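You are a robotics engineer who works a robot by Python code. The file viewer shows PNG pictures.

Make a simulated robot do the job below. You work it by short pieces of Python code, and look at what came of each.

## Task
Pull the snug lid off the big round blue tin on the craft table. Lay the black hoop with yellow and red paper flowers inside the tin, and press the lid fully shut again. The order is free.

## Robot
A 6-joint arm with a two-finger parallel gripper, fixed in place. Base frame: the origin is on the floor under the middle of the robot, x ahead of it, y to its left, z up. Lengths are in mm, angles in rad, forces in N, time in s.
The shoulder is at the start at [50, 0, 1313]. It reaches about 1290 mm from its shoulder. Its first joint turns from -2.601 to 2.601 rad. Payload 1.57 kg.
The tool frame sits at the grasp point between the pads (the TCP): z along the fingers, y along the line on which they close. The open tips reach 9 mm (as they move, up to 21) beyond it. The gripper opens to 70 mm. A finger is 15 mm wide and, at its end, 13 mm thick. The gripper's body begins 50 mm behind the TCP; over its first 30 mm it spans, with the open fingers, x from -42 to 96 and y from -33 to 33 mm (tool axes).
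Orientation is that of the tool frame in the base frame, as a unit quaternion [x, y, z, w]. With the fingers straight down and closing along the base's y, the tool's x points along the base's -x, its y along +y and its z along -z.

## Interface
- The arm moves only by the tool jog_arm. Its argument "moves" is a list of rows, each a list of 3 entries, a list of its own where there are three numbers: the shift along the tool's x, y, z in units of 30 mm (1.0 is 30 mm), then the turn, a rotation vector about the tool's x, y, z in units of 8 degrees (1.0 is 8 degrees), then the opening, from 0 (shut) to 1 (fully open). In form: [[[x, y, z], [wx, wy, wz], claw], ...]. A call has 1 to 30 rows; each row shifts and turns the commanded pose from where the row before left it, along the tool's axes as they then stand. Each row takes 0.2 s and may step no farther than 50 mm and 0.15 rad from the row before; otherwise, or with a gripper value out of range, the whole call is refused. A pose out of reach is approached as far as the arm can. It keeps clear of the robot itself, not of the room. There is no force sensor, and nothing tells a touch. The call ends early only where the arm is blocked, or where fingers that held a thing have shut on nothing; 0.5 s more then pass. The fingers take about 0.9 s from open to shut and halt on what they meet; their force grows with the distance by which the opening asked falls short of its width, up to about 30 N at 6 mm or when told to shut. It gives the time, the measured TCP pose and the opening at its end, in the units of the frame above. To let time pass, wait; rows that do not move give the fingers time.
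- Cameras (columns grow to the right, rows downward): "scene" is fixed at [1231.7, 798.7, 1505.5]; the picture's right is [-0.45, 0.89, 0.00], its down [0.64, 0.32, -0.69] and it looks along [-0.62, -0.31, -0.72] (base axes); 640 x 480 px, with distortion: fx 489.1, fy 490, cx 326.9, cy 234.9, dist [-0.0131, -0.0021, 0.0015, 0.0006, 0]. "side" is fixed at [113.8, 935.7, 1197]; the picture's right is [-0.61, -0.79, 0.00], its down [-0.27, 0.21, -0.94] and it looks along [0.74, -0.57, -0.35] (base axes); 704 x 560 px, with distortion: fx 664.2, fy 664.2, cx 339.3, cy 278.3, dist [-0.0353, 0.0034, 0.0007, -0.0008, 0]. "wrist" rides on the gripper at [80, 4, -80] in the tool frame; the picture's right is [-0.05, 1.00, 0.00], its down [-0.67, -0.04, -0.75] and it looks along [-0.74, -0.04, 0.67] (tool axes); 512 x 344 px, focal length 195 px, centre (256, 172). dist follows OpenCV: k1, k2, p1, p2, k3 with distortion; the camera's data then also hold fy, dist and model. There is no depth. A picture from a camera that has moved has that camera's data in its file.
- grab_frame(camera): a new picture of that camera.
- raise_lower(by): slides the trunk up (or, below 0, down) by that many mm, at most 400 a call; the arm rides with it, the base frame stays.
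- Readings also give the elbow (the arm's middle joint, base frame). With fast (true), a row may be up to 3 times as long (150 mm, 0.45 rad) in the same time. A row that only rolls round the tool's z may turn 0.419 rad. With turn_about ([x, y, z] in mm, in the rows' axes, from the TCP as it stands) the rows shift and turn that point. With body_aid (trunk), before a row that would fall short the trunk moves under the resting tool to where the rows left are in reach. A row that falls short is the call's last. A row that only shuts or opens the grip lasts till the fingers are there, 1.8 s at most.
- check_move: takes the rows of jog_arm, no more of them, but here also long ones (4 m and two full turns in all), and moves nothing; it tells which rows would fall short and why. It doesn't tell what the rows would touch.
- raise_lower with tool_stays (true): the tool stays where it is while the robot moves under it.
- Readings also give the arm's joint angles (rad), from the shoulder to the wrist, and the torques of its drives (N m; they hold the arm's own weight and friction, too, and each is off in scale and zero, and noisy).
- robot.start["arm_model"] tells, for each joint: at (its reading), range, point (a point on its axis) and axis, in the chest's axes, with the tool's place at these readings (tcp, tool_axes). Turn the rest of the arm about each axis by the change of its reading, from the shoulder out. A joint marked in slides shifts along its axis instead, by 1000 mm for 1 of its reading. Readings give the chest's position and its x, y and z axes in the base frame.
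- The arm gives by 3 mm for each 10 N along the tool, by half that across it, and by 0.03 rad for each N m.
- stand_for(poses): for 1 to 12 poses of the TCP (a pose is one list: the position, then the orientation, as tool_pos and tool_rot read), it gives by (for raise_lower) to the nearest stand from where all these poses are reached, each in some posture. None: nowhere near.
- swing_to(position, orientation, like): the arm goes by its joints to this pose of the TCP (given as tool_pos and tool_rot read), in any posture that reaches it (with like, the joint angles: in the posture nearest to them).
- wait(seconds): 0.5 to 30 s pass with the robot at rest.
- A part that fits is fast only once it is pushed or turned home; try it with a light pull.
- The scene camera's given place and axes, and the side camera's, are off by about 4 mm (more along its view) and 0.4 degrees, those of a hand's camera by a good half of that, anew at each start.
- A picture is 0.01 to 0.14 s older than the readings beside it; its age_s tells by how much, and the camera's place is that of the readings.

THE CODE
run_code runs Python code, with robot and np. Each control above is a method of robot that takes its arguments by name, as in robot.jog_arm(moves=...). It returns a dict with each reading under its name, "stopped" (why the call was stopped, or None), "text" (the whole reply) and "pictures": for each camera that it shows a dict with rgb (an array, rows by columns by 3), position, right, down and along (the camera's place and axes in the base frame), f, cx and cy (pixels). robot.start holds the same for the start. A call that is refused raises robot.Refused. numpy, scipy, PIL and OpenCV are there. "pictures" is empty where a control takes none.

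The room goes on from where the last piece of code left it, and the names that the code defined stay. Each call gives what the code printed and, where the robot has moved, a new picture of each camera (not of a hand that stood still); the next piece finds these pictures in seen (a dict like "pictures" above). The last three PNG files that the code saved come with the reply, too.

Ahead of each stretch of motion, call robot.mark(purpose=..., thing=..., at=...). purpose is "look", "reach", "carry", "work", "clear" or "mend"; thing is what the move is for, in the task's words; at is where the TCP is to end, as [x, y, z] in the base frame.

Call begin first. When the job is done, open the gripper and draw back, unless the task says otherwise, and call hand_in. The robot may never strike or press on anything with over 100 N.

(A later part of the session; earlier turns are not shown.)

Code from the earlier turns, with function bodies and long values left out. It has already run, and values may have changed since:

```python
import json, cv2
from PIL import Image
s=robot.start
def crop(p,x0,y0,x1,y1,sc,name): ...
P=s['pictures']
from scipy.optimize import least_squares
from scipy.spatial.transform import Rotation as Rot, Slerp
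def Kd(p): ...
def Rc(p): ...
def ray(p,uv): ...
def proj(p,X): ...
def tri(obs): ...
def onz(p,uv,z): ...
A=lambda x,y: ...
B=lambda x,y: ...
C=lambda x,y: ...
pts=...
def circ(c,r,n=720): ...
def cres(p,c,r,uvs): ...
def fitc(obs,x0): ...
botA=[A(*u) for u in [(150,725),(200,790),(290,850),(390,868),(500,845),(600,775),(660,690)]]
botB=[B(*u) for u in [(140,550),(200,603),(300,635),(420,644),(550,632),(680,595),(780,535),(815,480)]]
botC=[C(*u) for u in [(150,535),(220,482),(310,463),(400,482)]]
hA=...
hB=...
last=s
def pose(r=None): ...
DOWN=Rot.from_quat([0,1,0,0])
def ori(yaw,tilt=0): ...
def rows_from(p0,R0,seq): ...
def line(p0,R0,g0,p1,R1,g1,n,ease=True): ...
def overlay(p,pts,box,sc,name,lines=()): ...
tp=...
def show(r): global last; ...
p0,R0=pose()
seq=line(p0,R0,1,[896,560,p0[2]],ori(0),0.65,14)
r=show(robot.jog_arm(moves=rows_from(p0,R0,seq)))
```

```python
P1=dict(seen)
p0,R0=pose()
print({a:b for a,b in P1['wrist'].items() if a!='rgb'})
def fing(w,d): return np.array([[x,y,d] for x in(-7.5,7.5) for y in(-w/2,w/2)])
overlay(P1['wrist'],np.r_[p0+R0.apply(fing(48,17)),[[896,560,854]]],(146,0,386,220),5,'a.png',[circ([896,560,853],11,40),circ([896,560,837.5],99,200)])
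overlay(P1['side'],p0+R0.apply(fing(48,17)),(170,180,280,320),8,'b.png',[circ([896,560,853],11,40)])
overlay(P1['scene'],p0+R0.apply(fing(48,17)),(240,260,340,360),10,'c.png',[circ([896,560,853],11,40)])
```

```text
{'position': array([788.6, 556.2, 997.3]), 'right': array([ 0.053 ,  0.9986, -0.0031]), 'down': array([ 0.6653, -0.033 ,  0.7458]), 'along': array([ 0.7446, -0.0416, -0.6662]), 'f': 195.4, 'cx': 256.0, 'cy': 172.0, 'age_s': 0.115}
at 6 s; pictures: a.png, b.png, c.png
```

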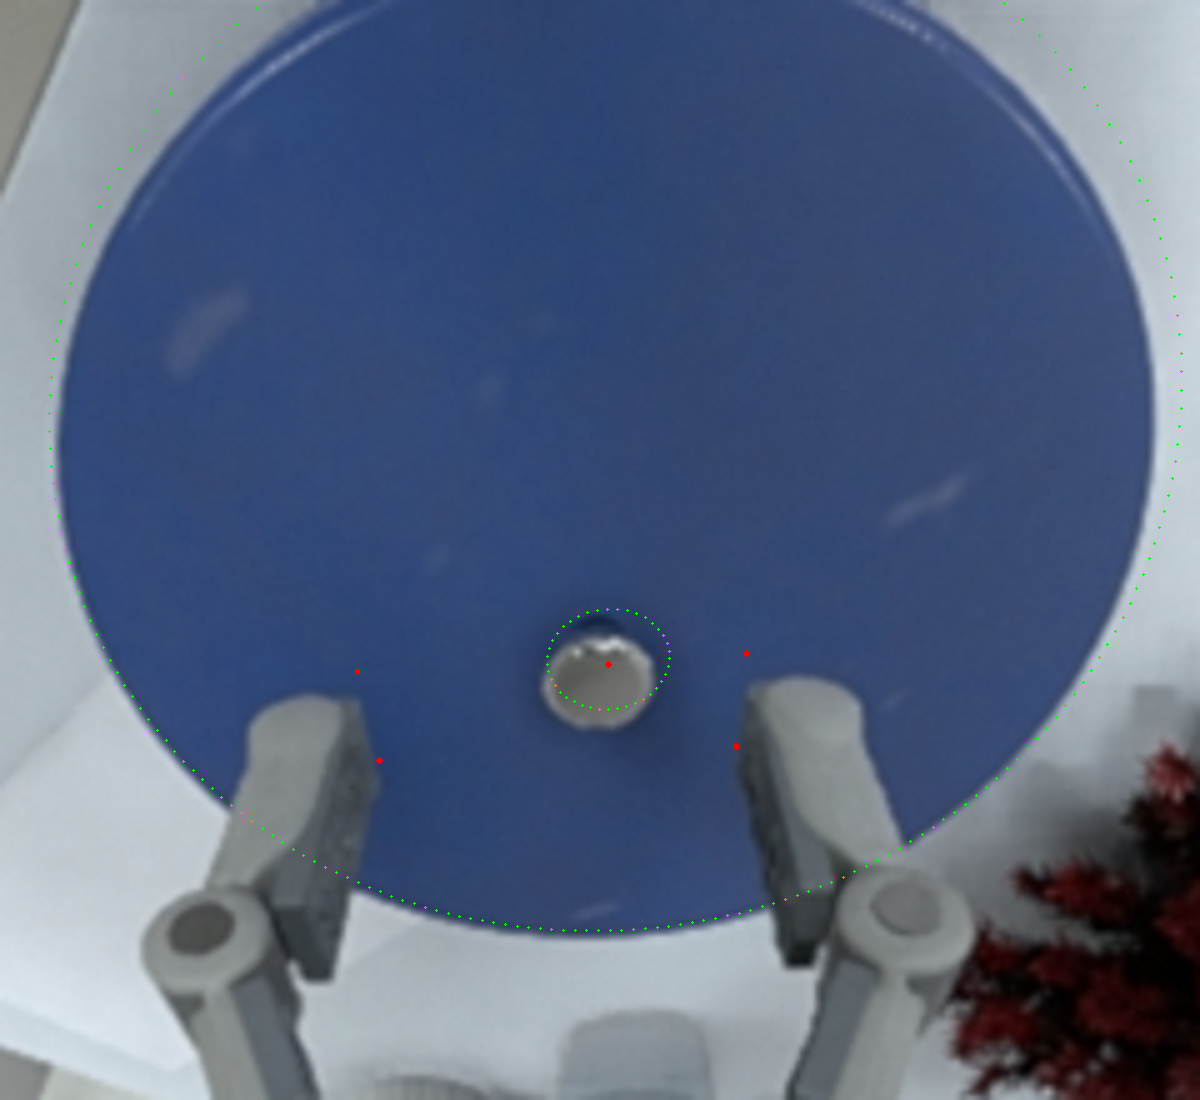

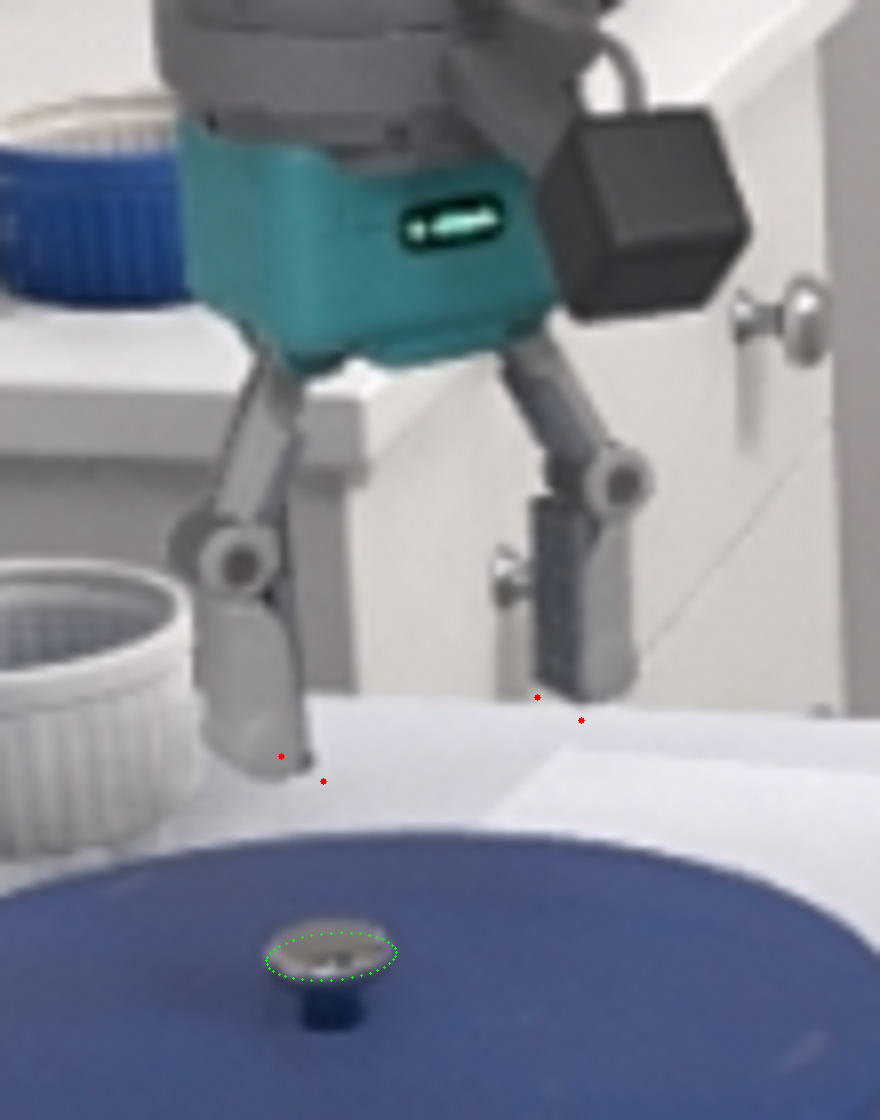

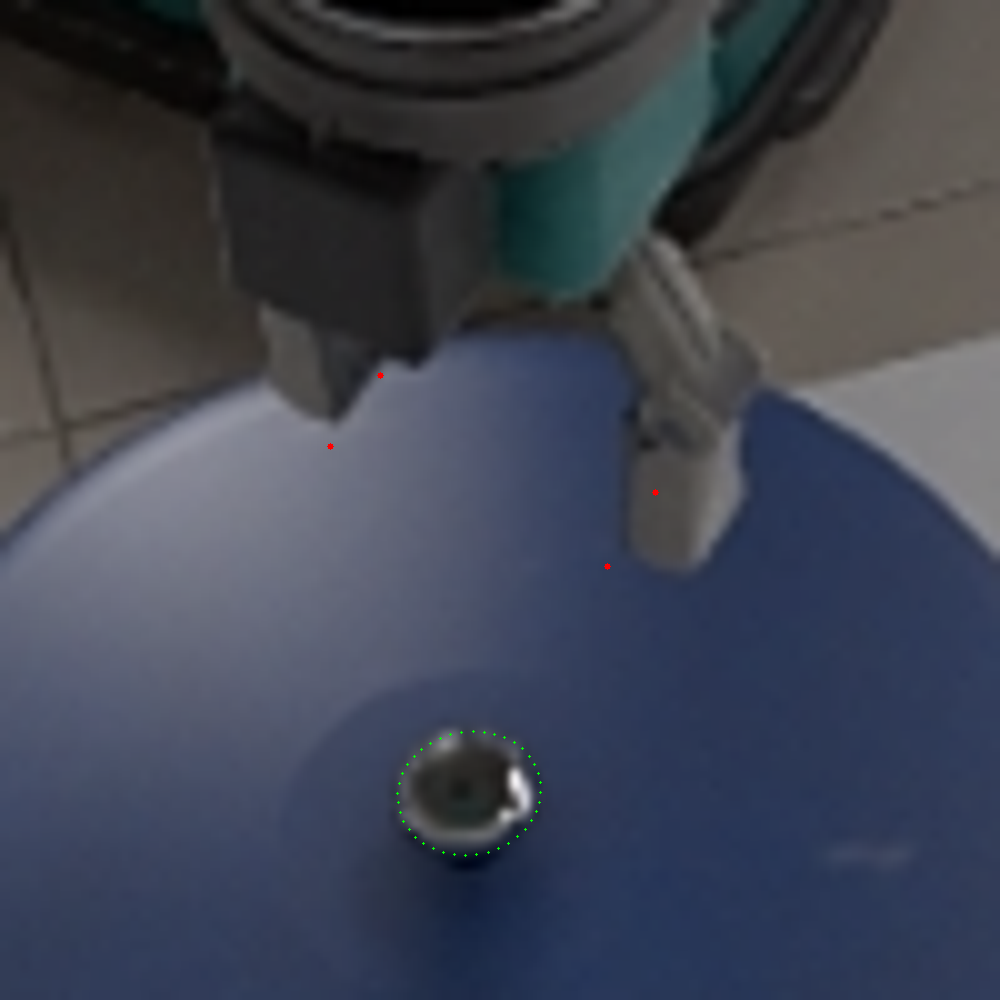

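```python
def U(box,sc): return lambda x,y:(box[0]+x/sc-.5,box[1]+y/sc-.5)
W1=U((146,0),5);D1=U((170,180),8);S1=U((240,260),10);D0=U((440,0),6);S0=U((300,0),10);H=U((0,0),2)
crop(P['wrist'],136,130,386,250,5,'a.png')
crop(P1['wrist'],60,110,220,250,6,'b.png')
crop(P1['wrist'],176,110,346,210,8,'c.png')
```

```text
at 6 s; pictures: a.png, b.png, c.png
```

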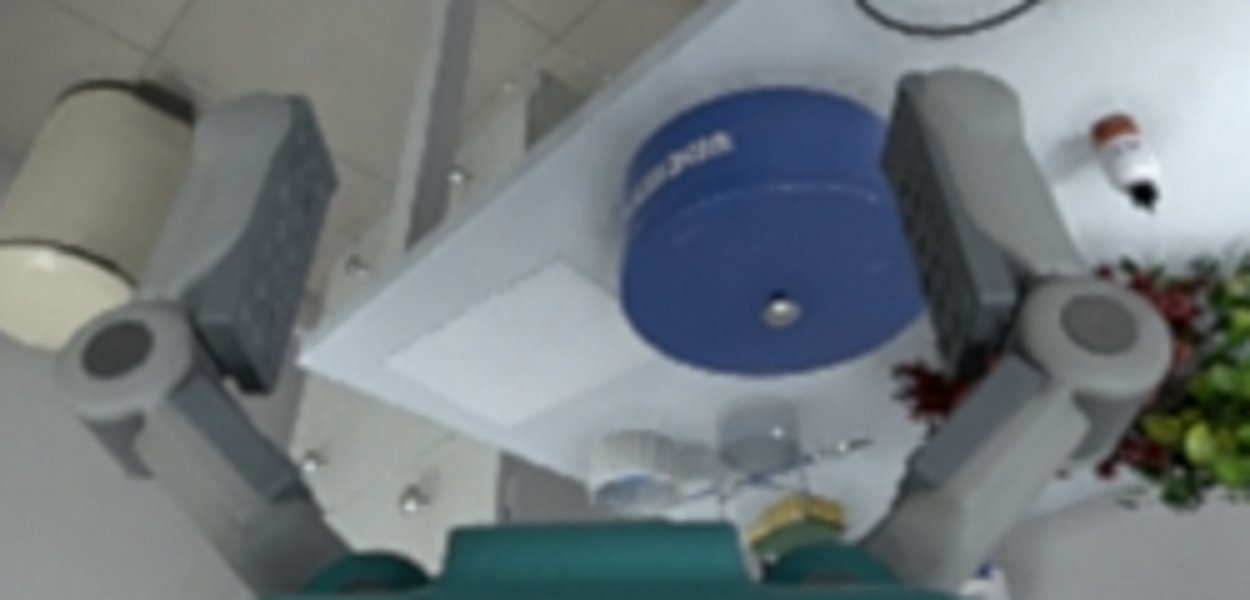

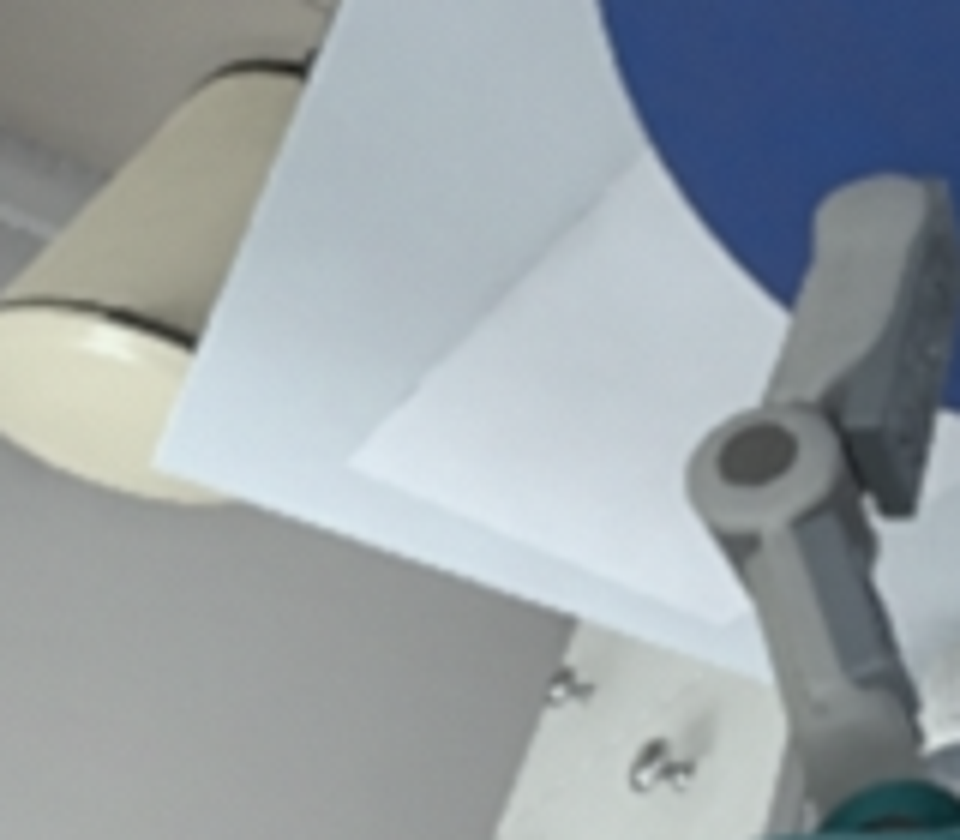

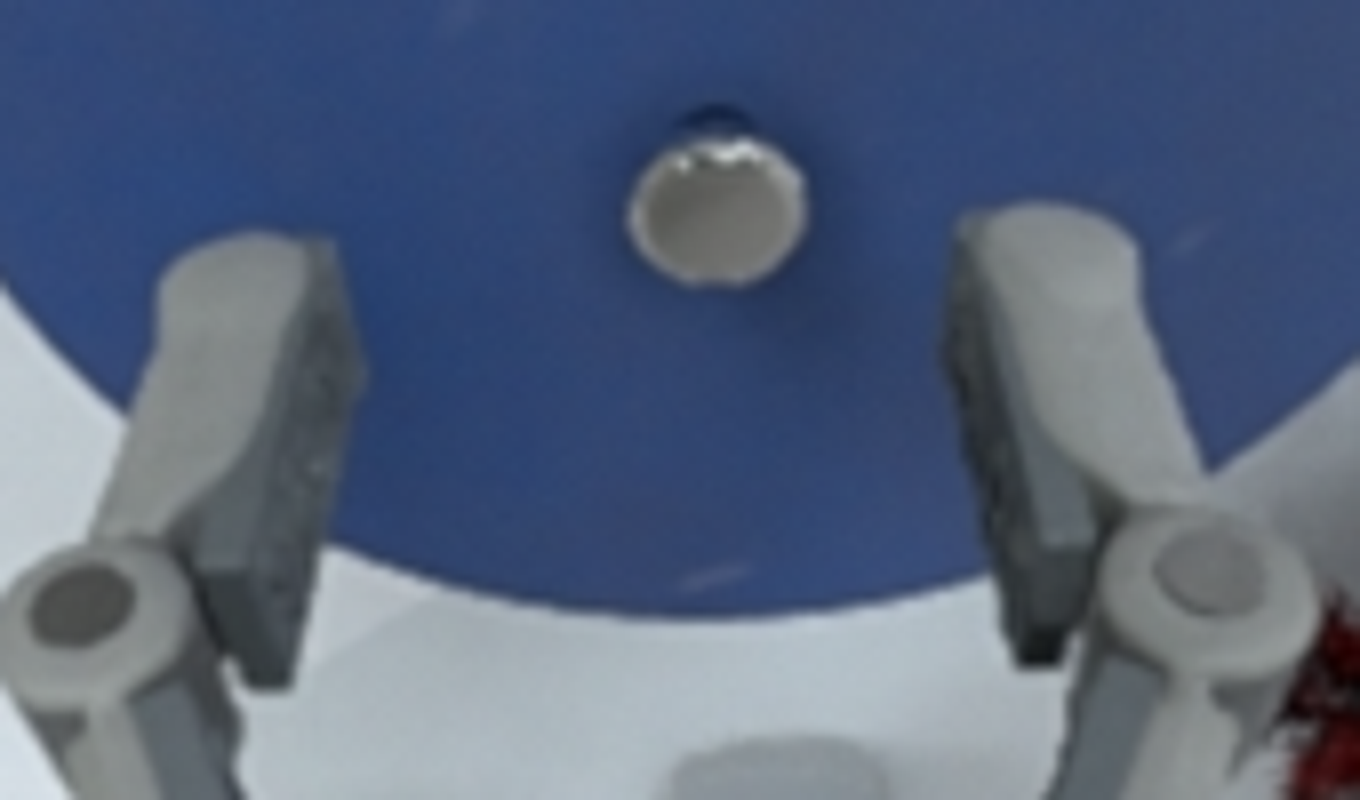

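```python
W0=U((136,130),5);W1b=U((60,110),6);W1c=U((176,110),8)
views={'sc':('scene',P['scene'],None),'sd':('side',P['side'],None),'w0':('wrist',P['wrist'],0),'w1':('wrist',P1['wrist'],1)}
tposes={0:pose(s)+(69.7,),1:pose(last)+(48.0,)}
wobs={k:[('sc',a),('sd',b),('w0',c)] for k,(a,b,c) in pts.items()}
wobs['knob']=[('sc',S1(464,787)),('sd',D1(331,945)),('w0',C(313,735)),('w1',W1c(717,217))]
wobs['corner']=[('sc',H(72,747)),('sd',H(684,546)),('w0',W0(297,360)),('w1',W1b(152,468))]
wobs['pap1']=[('sc',H(134,780)),('sd',B(963,47)),('w0',W0(385,363)),('w1',W1b(346,463))]
wobs['pap2']=[('sc',H(394,734)),('w0',W0(562,260))]
wobs['pap4']=[('sd',B(604,16)),('w1',W1b(722,627)),('w0',W0(500,425))]
wobs['s1']=[('sc',S1(870,855)),('sd',D1(805,1050)),('w1',W1(927,500))]
wobs['s2']=[('sd',B(752,207)),('w1',W1(207,330))]
wobs['s3']=[('sc',A(233,671)),('w1',W1c(714,578)),('sd',D1(122,885))]
wobs['s4']=[('sc',A(531,573)),('w1',W1c(1190,240)),('sd',B(227,222))]
wobs['fr1']=[('sc',H(1025,547)),('w0',H(914,54))]
wobs['fr2']=[('sc',H(930,700)),('w0',H(775,244)),('sd',H(151,991))]
# tool obs: (pose id, view, kind, sx, sy, uv)
tobs=[(0,'w0','k',1,-1,W0(117,347)),(0,'w0','k',1,1,W0(1100,322)),(0,'sd','k',1,1,D0(248,541)),(0,'sd','k',1,-1,D0(668,511)),
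(1,'w1','k',1,-1,W1c(82,604)),(1,'w1','k',1,1,W1c(1212,570)),(1,'sd','k',1,1,D1(241,565)),(1,'sd','k',1,-1,D1(623,485)),
(0,'w0','p',1,-1,W0(305,97)),(0,'w0','p',-1,-1,W0(338,178)),(0,'w0','p',1,1,W0(902,76)),(0,'w0','p',-1,1,W0(881,160)),
(1,'w1','p',1,-1,W1c(332,240)),(1,'w1','p',-1,-1,W1c(368,370)),(1,'w1','p',1,1,W1c(959,216)),(1,'w1','p',-1,1,W1c(941,348)),
(0,'sd','p',-1,-1,D0(512,765)),(0,'sd','p',1,-1,D0(595,776)),(1,'sd','p',1,1,D1(314,768)),(1,'sd','p',-1,-1,D1(535,683)),
(1,'sc','p',-1,-1,S1(340,424)),(1,'sc','p',-1,1,S1(626,552)),(0,'sc','p',-1,1,S0(698,570)),(0,'sc','p',-1,-1,S0(328,482))]
cobs={'lid':[('sc',[A(*u) for u in [(68,480),(85,400),(135,315),(200,255),(300,205),(400,190),(500,205),(600,260),(670,345),(703,450)]]),
 ('sd',[B(*u) for u in [(91,245),(120,185),(200,130),(350,82),(500,68),(650,83),(760,125),(818,205)]]),
 ('w1',[W1(*u) for u in [(59,440),(75,570),(130,690),(225,800),(400,903),(580,938),(750,912),(950,817),(1060,710),(1135,560),(1155,420)]])],
 'hoop':[('sc',hA),('sd',hB)],'bot':[('sc',botA),('sd',botB),('w0',botC)]}
c0={'lid':[896,560,837,99],'hoop':[697,653,754,64.5],'bot':[896,560,751,96]}
def adj(p,dx,Rt=None,tp=None,de=None):
    q=dict(p);R=Rc(p)
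    pos=np.array(p['position'])+R.T@dx[:3]; R=Rot.from_rotvec(dx[3:]).as_matrix()@R
    if de is not None:
        E=Rot.from_rotvec(de[3:]).as_matrix(); pos=tp+de[:3]+E@(pos-tp); R=R@E.T
    q.update(position=pos,right=R[0],down=R[1],along=R[2]);return q
def bundle():
    x0={};sg={}
    for c,(a,b) in dict(scene=(4,.006),side=(4,.006),wrist=(2,.0035)).items():
        x0[c]=np.zeros(6);sg[c]=np.array([a*.75,a*.75,a*1.4,b,b,b])
    for i,t in tposes.items():
        x0['e',i]=np.zeros(6);sg['e',i]=np.array([.6]*3+[.0015]*3)
        x0['d',i]=np.array([9. if t[2]>69 else 17,t[2]]);sg['d',i]=np.array([.6 if t[2]>69 else 10,.7])
    x0['g']=np.array([7.5,10,8,32]);sg['g']=np.array([.5,5,5,5])
    for k,o in wobs.items(): x0['w',k]=tri([(views[v][1],uv) for v,uv in o])[0]
    for k in cobs: x0['c',k]=np.array(c0[k],float)
    keys=list(x0);idx=np.cumsum([0]+[len(x0[k]) for k in keys])
    un=lambda x:{k:x[idx[i]:idx[i+1]] for i,k in enumerate(keys)}
    def cams(X): return {v:adj(p,X[c]) if i is None else adj(p,X[c],None,tposes[i][0],X['e',i]) for v,(c,p,i) in views.items()}
    def f(x):
        X=un(x);V=cams(X);r=[(X[k]-x0[k])/sg[k] for k in sg]
        for k,o in wobs.items():
            for v,uv in o:r.append((proj(V[v],X['w',k])[0]-uv)/.4)
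        g=X['g']
        for i,v,kind,sx,sy,uv in tobs:
            d,w=X['d',i]
            t=[g[1]*sx,sy*(w/2+g[2]),d-g[3]] if kind=='k' else [g[0]*sx,sy*w/2,d]
            e=X['e',i];Y=tposes[i][0]+e[:3]+(Rot.from_rotvec(e[3:])*tposes[i][1]).apply(t)
            r.append((proj(V[v],Y)[0]-uv)/(.3 if kind=='k' else .6))
        for k,o in cobs.items():
            for v,uvs in o:r.append(np.array(cres(V[v],X['c',k][:3],X['c',k][3],uvs))/.6)
        return np.concatenate(r)
    res=least_squares(f,np.concatenate([x0[k] for k in keys]),x_scale='jac',loss='soft_l1',f_scale=2,max_nfev=15)
    X=un(res.x);S=un(np.sqrt(np.diag(np.linalg.inv(res.jac.T@res.jac))))
    print('rms',res.fun.std(),abs(res.fun).max())
    for k in keys: print(k,X[k].round(3 if len(X[k])==6 else 1),S[k].round(1))
    return X,cams(X)
np.set_printoptions(suppress=True,linewidth=160)
X,V=bundle()
```

```text
rms 12.826225464550046 203.0455176802434
scene [-2.406 -0.746 -1.19   0.003 -0.     0.002] [1.9 2.2 2.  0.  0.  0. ]
side [ 0.54  -0.35   0.406  0.002 -0.001  0.   ] [1.4 1.4 1.6 0.  0.  0. ]
wrist [ 0.062 -2.362 -2.651  0.003  0.002  0.005] [0.2 0.5 0.6 0.  0.  0. ]
('e', 0) [ 0.353  0.108  0.233 -0.001 -0.001  0.001] [0.6 0.5 0.6 0.  0.  0. ]
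('d', 0) [ 8.6 71.1] [0.6 0.4]
('e', 1) [-0.381 -0.008 -0.192 -0.     0.    -0.   ] [0.6 0.5 0.6 0.  0.  0. ]
('d', 1) [15.5 48.8] [0.6 0.3]
g [ 7.2  8.6 10.5 37.1] [0.2 0.3 0.2 0.3]
('w', 'knob') [898.  557.9 852.7] [0.9 0.7 1. ]
('w', 'y1') [636.4 631.9 757. ] [1.  0.8 1.2]
('w', 'r1') [635.1 667.8 757.2] [0.9 0.8 1.2]
('w', 'y2') [654.1 700.2 756.6] [0.9 0.9 1.2]
('w', 'r2') [687. 716. 757.] [1.  0.9 1.2]
('w', 'y3') [722.9 711.8 757. ] [1.  0.8 1.2]
('w', 'corner') [1096.4  175.6  749.3] [1.6 1.7 1.7]
('w', 'pap1') [1094.5  248.8  752.4] [1.5 1.5 1.6]
('w', 'pap2') [963.1 413.4 751.7] [1.3 1.3 1.9]
('w', 'pap4') [1217.5  336.7  748.2] [6.  3.2 3.2]
('w', 's1') [861.2 607.8 858. ] [0.9 0.7 1.1]
('w', 's2') [839.5 499.3 837.3] [0.8 0.7 1.2]
('w', 's3') [983.6 556.8 837.5] [1.  0.8 1.1]
('w', 's4') [916.3 618.9 837.8] [0.9 0.7 1.1]
('w', 'fr1') [513.  848.3 751.6] [1.1 1.2 1.6]
('w', 'fr2') [723.7 811.  751. ] [1.1 1.  1.2]
('c', 'lid') [897.5 558.4 835.7  98.9] [0.9 0.7 1.1 0.4]
('c', 'hoop') [698.5 651.7 752.2  64.6] [0.8 0.8 1.1 0.2]
('c', 'bot') [897.2 558.8 750.1  96. ] [1.1 0.9 1.4 0.7]
at 6 s; pictures: none, as the robot has not moved
```

```python
wobs['s1']=[('sc',S1(870,855)),('sd',B(310,272)),('w1',W1(927,500))]
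X,V=bundle()
overlay(V['w1'],[X['w','knob']],(240,110,290,160),16,'a.png',[circ(X['w','knob']-[0,0,1.5],10,40),circ([898,558,838],5.5,30)])
overlay(V['sd'],[X['w','knob']],(195,285,227,317),25,'b.png',[circ(X['w','knob']-[0,0,1.5],10,40),circ([898,558,838],5.5,30)])
```

```text
rms 0.6822926135871276 2.3182187317890524
scene [-2.025 -1.245 -1.628  0.004  0.     0.002] [1.9 2.2 2.  0.  0.  0. ]
side [ 0.006 -0.602  0.438  0.002 -0.001 -0.001] [1.4 1.4 1.6 0.  0.  0. ]
wrist [ 0.102 -2.59  -2.45   0.003  0.002  0.005] [0.2 0.5 0.6 0.  0.  0. ]
('e', 0) [ 0.325  0.176  0.197 -0.001 -0.001  0.001] [0.6 0.5 0.5 0.  0.  0. ]
('d', 0) [ 8.9 71.1] [0.6 0.4]
('e', 1) [-0.353 -0.088 -0.269 -0.     0.    -0.   ] [0.6 0.5 0.6 0.  0.  0. ]
('d', 1) [15.8 48.8] [0.6 0.3]
g [ 7.2  8.7 10.4 37.1] [0.2 0.3 0.2 0.3]
('w', 'knob') [898.2 557.8 852.2] [0.9 0.7 1. ]
('w', 'y1') [636.7 632.  756.5] [0.9 0.8 1.2]
('w', 'r1') [635.5 667.9 756.8] [0.9 0.8 1.2]
('w', 'y2') [654.4 700.4 756.2] [0.9 0.8 1.2]
('w', 'r2') [687.4 716.2 756.7] [0.9 0.8 1.2]
('w', 'y3') [723.3 711.9 756.7] [1.  0.8 1.2]
('w', 'corner') [1096.9  174.7  748.2] [1.6 1.7 1.7]
('w', 'pap1') [1095.   248.1  751.4] [1.5 1.5 1.6]
('w', 'pap2') [963.5 413.2 751.1] [1.2 1.3 1.9]
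('w', 'pap4') [1218.4  335.9  747.2] [5.9 3.2 3.2]
('w', 's1') [872.3 615.2 837.4] [0.8 0.7 1. ]
('w', 's2') [839.5 499.2 836.9] [0.8 0.7 1.2]
('w', 's3') [983.8 556.7 836.9] [1.  0.8 1.1]
('w', 's4') [916.5 618.9 837.3] [0.9 0.7 1.1]
('w', 'fr1') [513.4 848.5 751.1] [1.1 1.2 1.6]
('w', 'fr2') [724.1 811.1 750.8] [1.1 1.  1.2]
('c', 'lid') [897.6 558.3 835.2  99. ] [0.9 0.7 1.1 0.4]
('c', 'hoop') [698.8 651.8 751.8  64.7] [0.8 0.8 1.1 0.2]
('c', 'bot') [897.5 558.7 749.7  96.1] [1.1 0.8 1.4 0.7]
at 6 s; pictures: a.png, b.png
```

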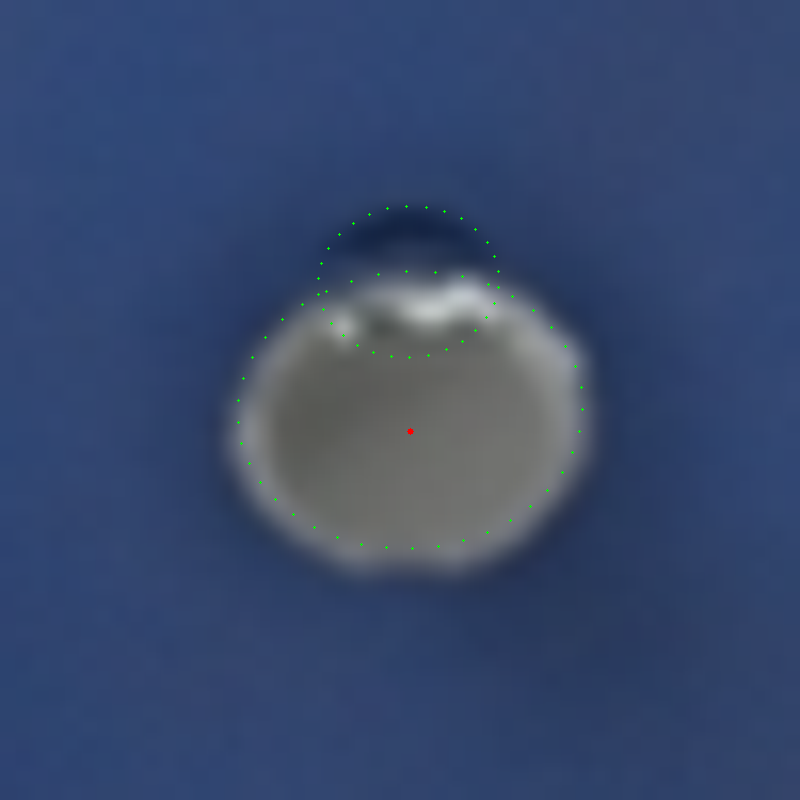

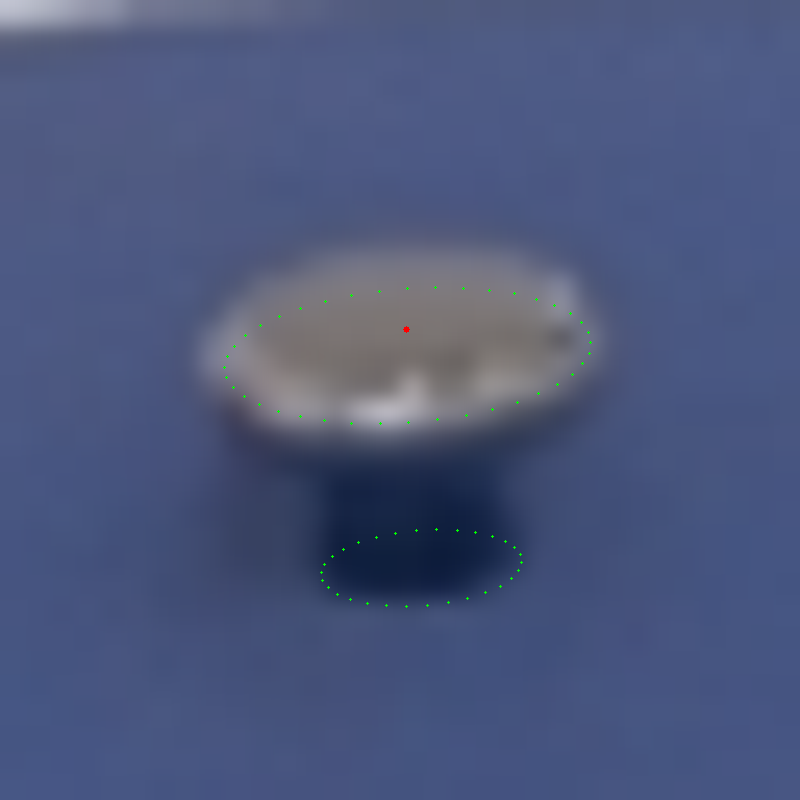

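```python
cmdR=ori(0)
def hmove(xy,R1,g0,g1,n,**kw):
    global cmdR
    p0,_=pose()
    seq=line(p0,cmdR,g0,[xy[0],xy[1],p0[2]],R1,g1,n)
    rows=rows_from(p0,cmdR,seq)
    c=robot.check_move(moves=rows)['text']
    if 'every row' not in c: raise RuntimeError(c)
    r=show(robot.jog_arm(moves=rows,**kw)); cmdR=R1
    if 'out of reach' in r['text'] or r['stopped']: raise RuntimeError(r['text'])
    return r
def vmove(z):
    r=show(robot.raise_lower(by=float(z-last['tool_pos'][2])))
    if r['stopped']: print(r['text'])
    return r
robot.mark(purpose='reach',thing='lid of the blue tin',at=[898,558,861])
hmove([898,558],ori(0),.68,.6,3)
if np.linalg.norm(np.array(last['tool_pos'][:2])-[898,558])<3: vmove(861.5)
```

```text
{'stopped': None, 'time_s': 6.9, 'tool_pos': [897.0, 559.6, 916.4], 'tool_rot': [0.0, 1.0, -0.002, -0.001], 'gripper_width': 40.8, 'joint angles': [-0.583, 0.0, 0.267, 0.267, -0.002, -1.573, 0.583], 'joint torques': [-0.38, -0.07, -0.26, -0.27, -0.03, 0.01, 0.04], 'chest position': [-1.2, -0.0, 1102.4]}
{'stopped': None, 'time_s': 8.1, 'tool_pos': [897.5, 558.9, 860.4], 'tool_rot': [0.0, 1.0, -0.002, 0.0], 'gripper_width': 40.8, 'joint angles': [-0.583, 0.0, 0.267, 0.267, -0.003, -1.573, 0.583], 'joint torques': [-0.1, -0.05, 0.09, 0.15, 0.02, -0.03, 0.01], 'chest position': [0.8, -0.4, 1046.9]}
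at 8 s; pictures: scene, wrist, side
```

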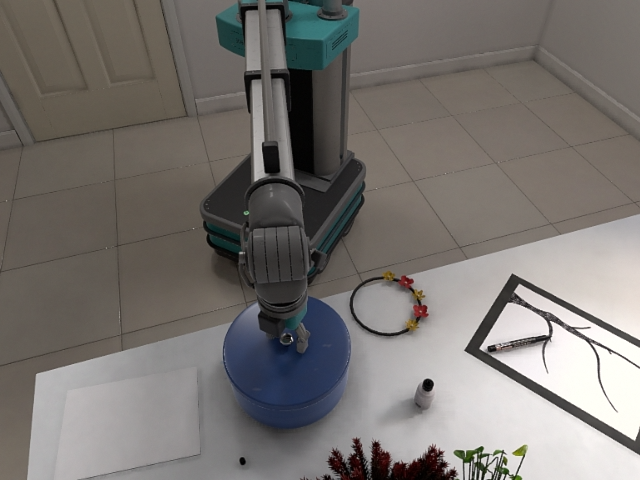

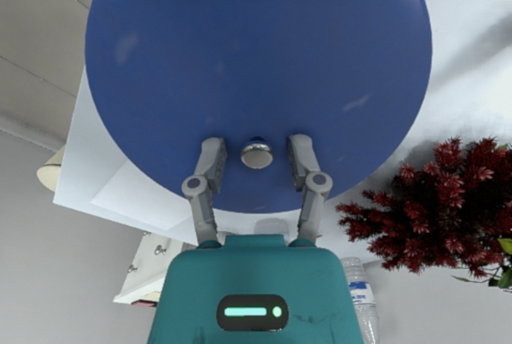

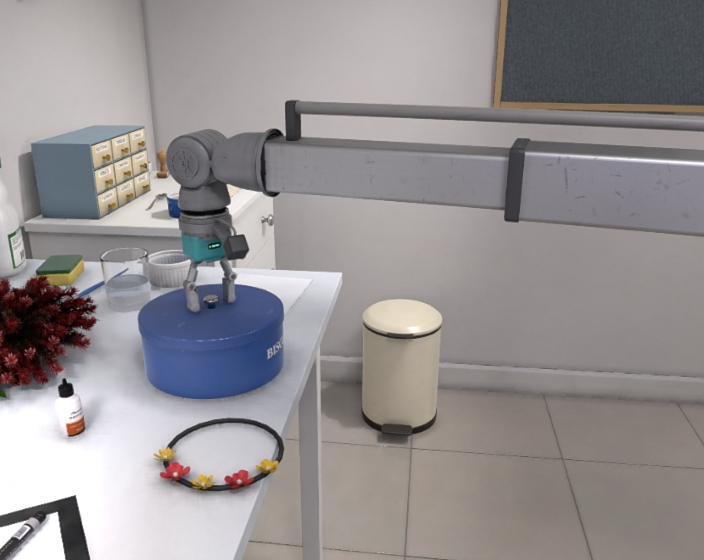

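```python
def cal(S=None):
    S=S or {k:robot.grab_frame(camera=k)['pictures'][k] for k in ['scene','side','wrist']}
    return {k:adj(v,X[k]) for k,v in S.items()}
P2=dict(seen);Q=cal(P2);p0,R0=pose();w=last['gripper_width'];r2=last
kn=circ([898,558,851],10.5,40)
overlay(Q['wrist'],p0+R0.apply(fing(w,17)),(176,100,346,210),7,'a.png',[kn])
overlay(Q['side'],p0+R0.apply(fing(w,17)),(165,240,265,330),10,'b.png',[kn])
overlay(Q['scene'],p0+R0.apply(fing(w,17)),(246,295,326,365),10,'c.png',[kn])
```

```text
at 8 s; pictures: a.png, b.png, c.png
```

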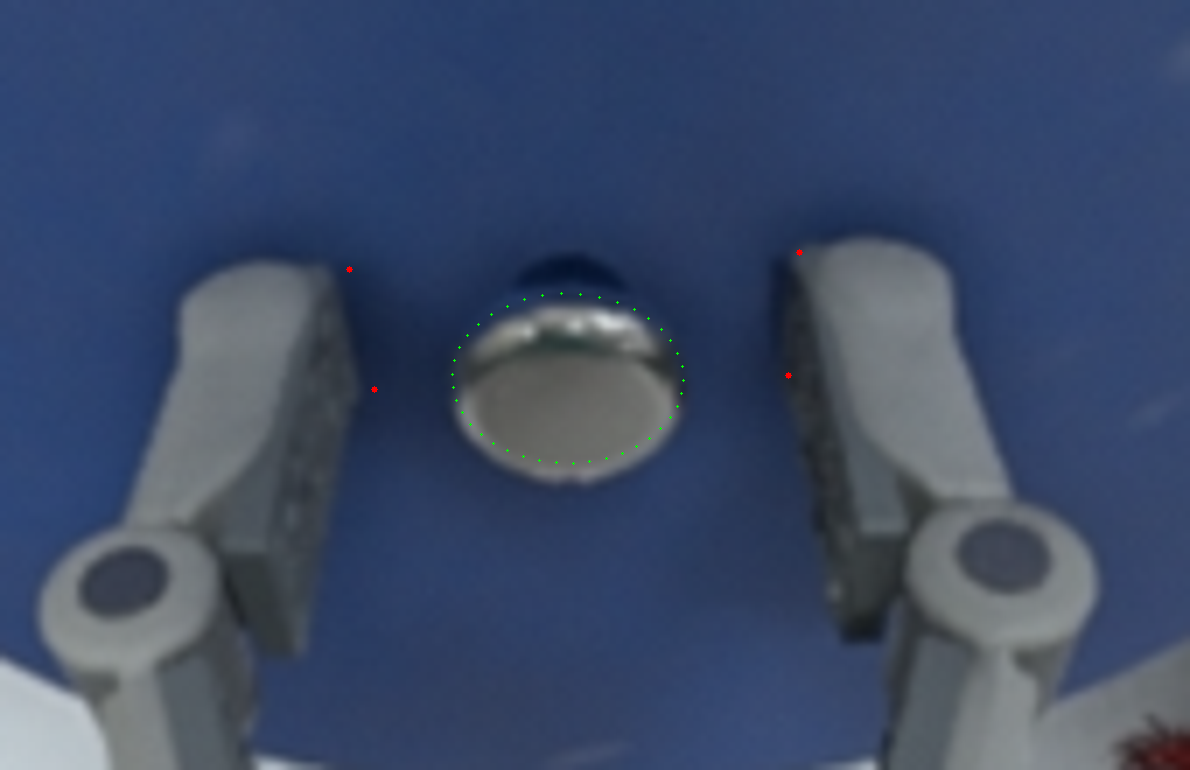

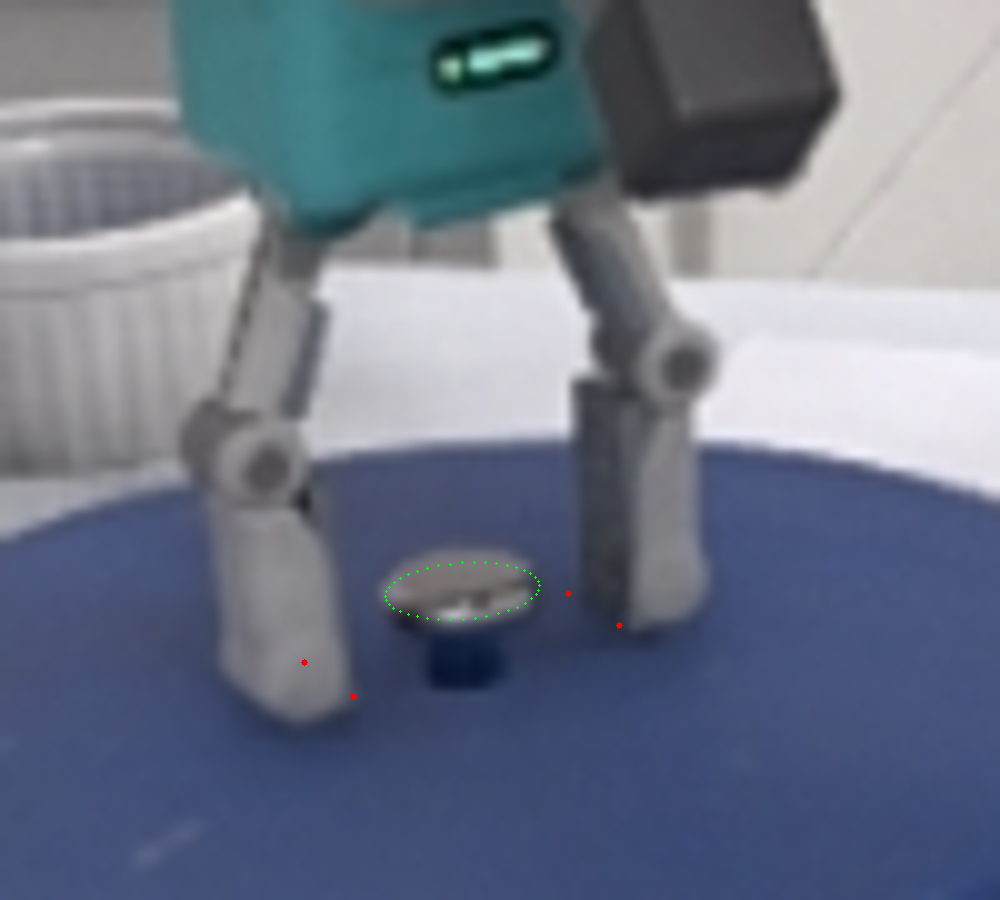

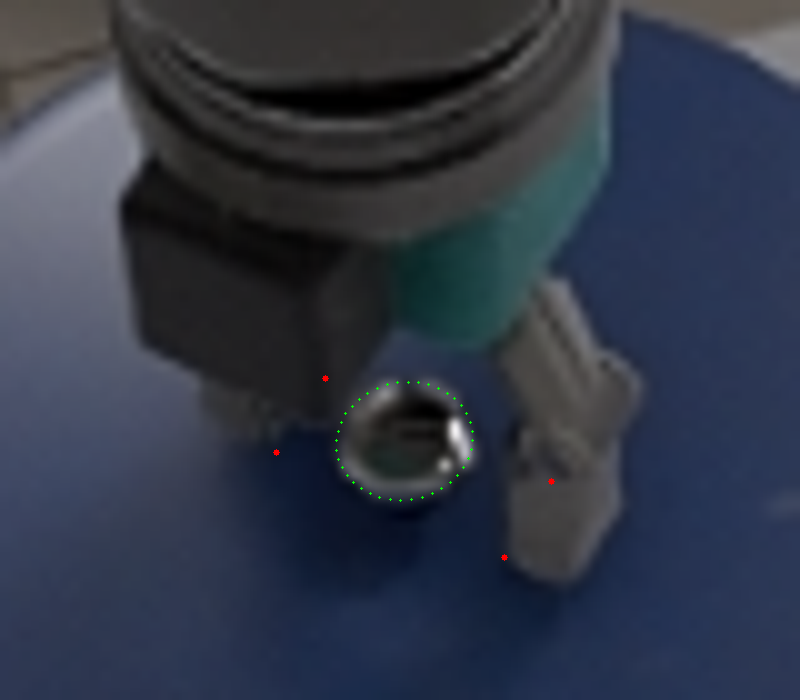

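```python
def grip(g): return show(robot.jog_arm(moves=[[[0,0,0],[0,0,0],g]]))
robot.mark(purpose='work',thing='lid of the blue tin',at=[898,558,893])
r3=grip(0)
P3=r3['pictures'] if len(r3['pictures'])==3 else {k:robot.grab_frame(camera=k)['pictures'][k] for k in ['scene','side','wrist']}
if 15<last['gripper_width']<25:
    show(robot.raise_lower(by=32))
```

```text
{'stopped': None, 'time_s': 9.1, 'tool_pos': [897.1, 557.6, 861.5], 'tool_rot': [0.0, 1.0, -0.002, 0.0], 'gripper_width': 20.0, 'joint angles': [-0.583, 0.0, 0.267, 0.267, -0.002, -1.573, 0.583], 'joint torques': [0.0, -0.03, 0.12, -0.18, -0.04, -0.1, 0.02], 'chest position': [0.5, 0.5, 1048.8]}
{'stopped': None, 'time_s': 10.0, 'tool_pos': [895.7, 559.2, 893.5], 'tool_rot': [0.0, 1.0, -0.002, -0.001], 'gripper_width': 20.0, 'joint angles': [-0.583, 0.0, 0.267, 0.267, -0.003, -1.573, 0.583], 'joint torques': [0.09, -0.01, -0.56, -0.4, 0.01, -0.04, 0.01], 'chest position': [1.6, -0.6, 1081.0]}
at 10 s; pictures: scene, wrist, side
```

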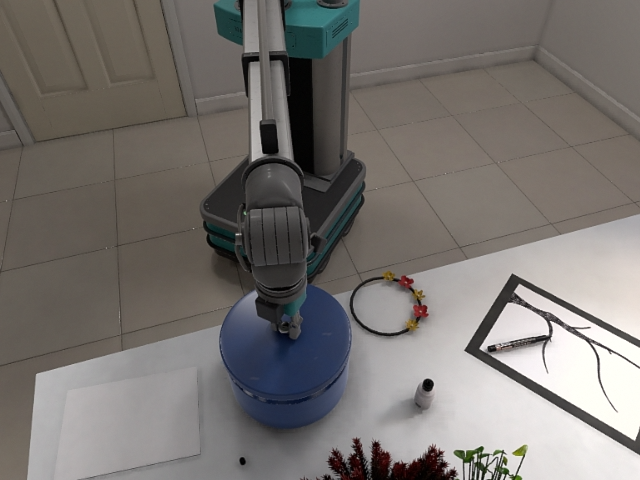

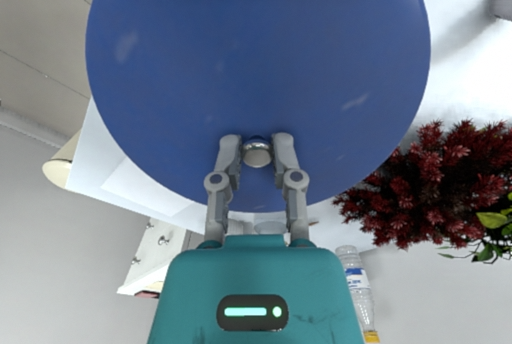

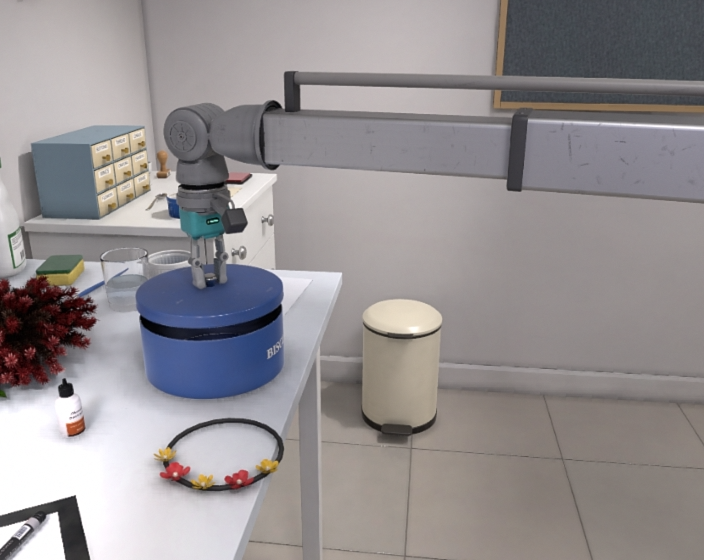

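```python
P4=dict(seen);r4=last
robot.mark(purpose='carry',thing='lid of the blue tin',at=[1052,390,791])
def hrel(d,R1,g0,g1,n):
    p=np.array(last['tool_pos'][:2])+d
    return hmove(p,R1,g0,g1,n)
hrel(np.array([154.,-168.]),ori(0),0,0,9)
r5a=last
r5=show(robot.raise_lower(by=-102))
```

```text
{'stopped': None, 'time_s': 12.4, 'tool_pos': [1052.4, 391.8, 893.5], 'tool_rot': [0.0, 1.0, -0.002, 0.0], 'gripper_width': 20.0, 'joint angles': [-0.374, 0.0, 0.298, 0.298, -0.003, -1.573, 0.372], 'joint torques': [0.41, -0.01, 0.36, 0.32, 0.01, -0.01, -0.03], 'chest position': [1.5, -0.8, 1080.5]}
{'stopped': None, 'time_s': 14.2, 'tool_pos': [1050.1, 392.1, 793.4], 'tool_rot': [0.0, 1.0, -0.002, -0.001], 'gripper_width': 20.0, 'joint angles': [-0.374, 0.0, 0.297, 0.297, -0.002, -1.573, 0.374], 'joint torques': [-0.11, -0.02, 0.27, 0.29, -0.13, 0.11, 0.02], 'chest position': [0.3, -0.9, 979.3]}
at 14 s; pictures: scene, wrist, side
```

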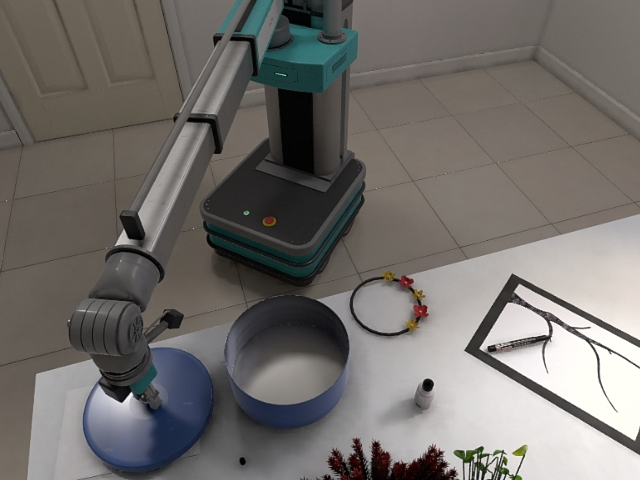

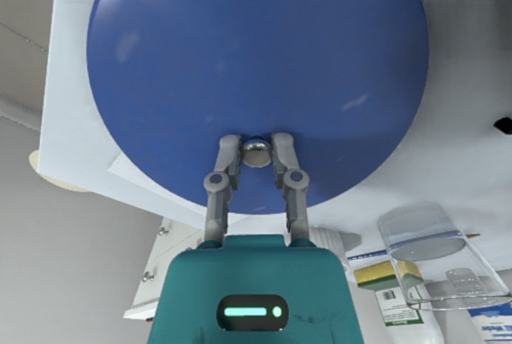

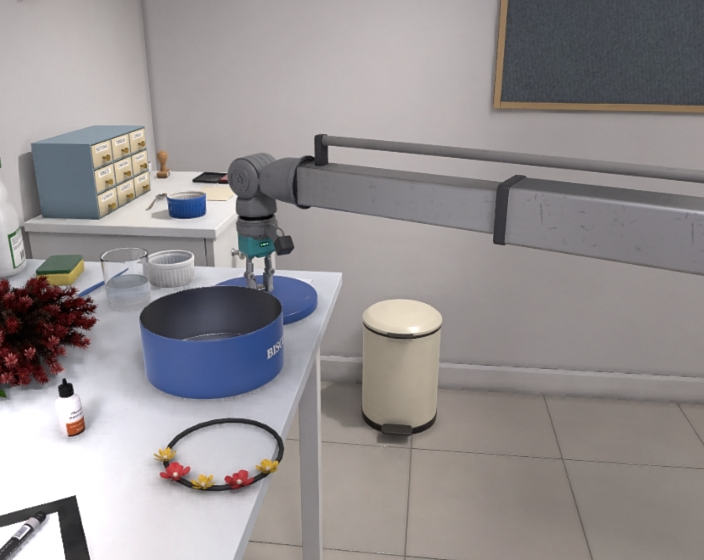

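```python
P5=dict(seen);Q=cal(P5);p0,R0=pose()
overlay(Q['side'],[],(125,230,335,410),6,'a.png',[circ([1052,390,750],99,120),circ([897.7,558.3,836],96,120)])
overlay(Q['scene'],[],(60,280,370,480),4,'b.png',[circ([1052,390,750],99,120),circ([897.7,558.3,836],96,120)])
Image.fromarray(np.concatenate([P3['wrist']['rgb'],P4['wrist']['rgb'],P5['wrist']['rgb']],0)).save('c.png')
```

```text
at 14 s; pictures: a.png, b.png, c.png
```

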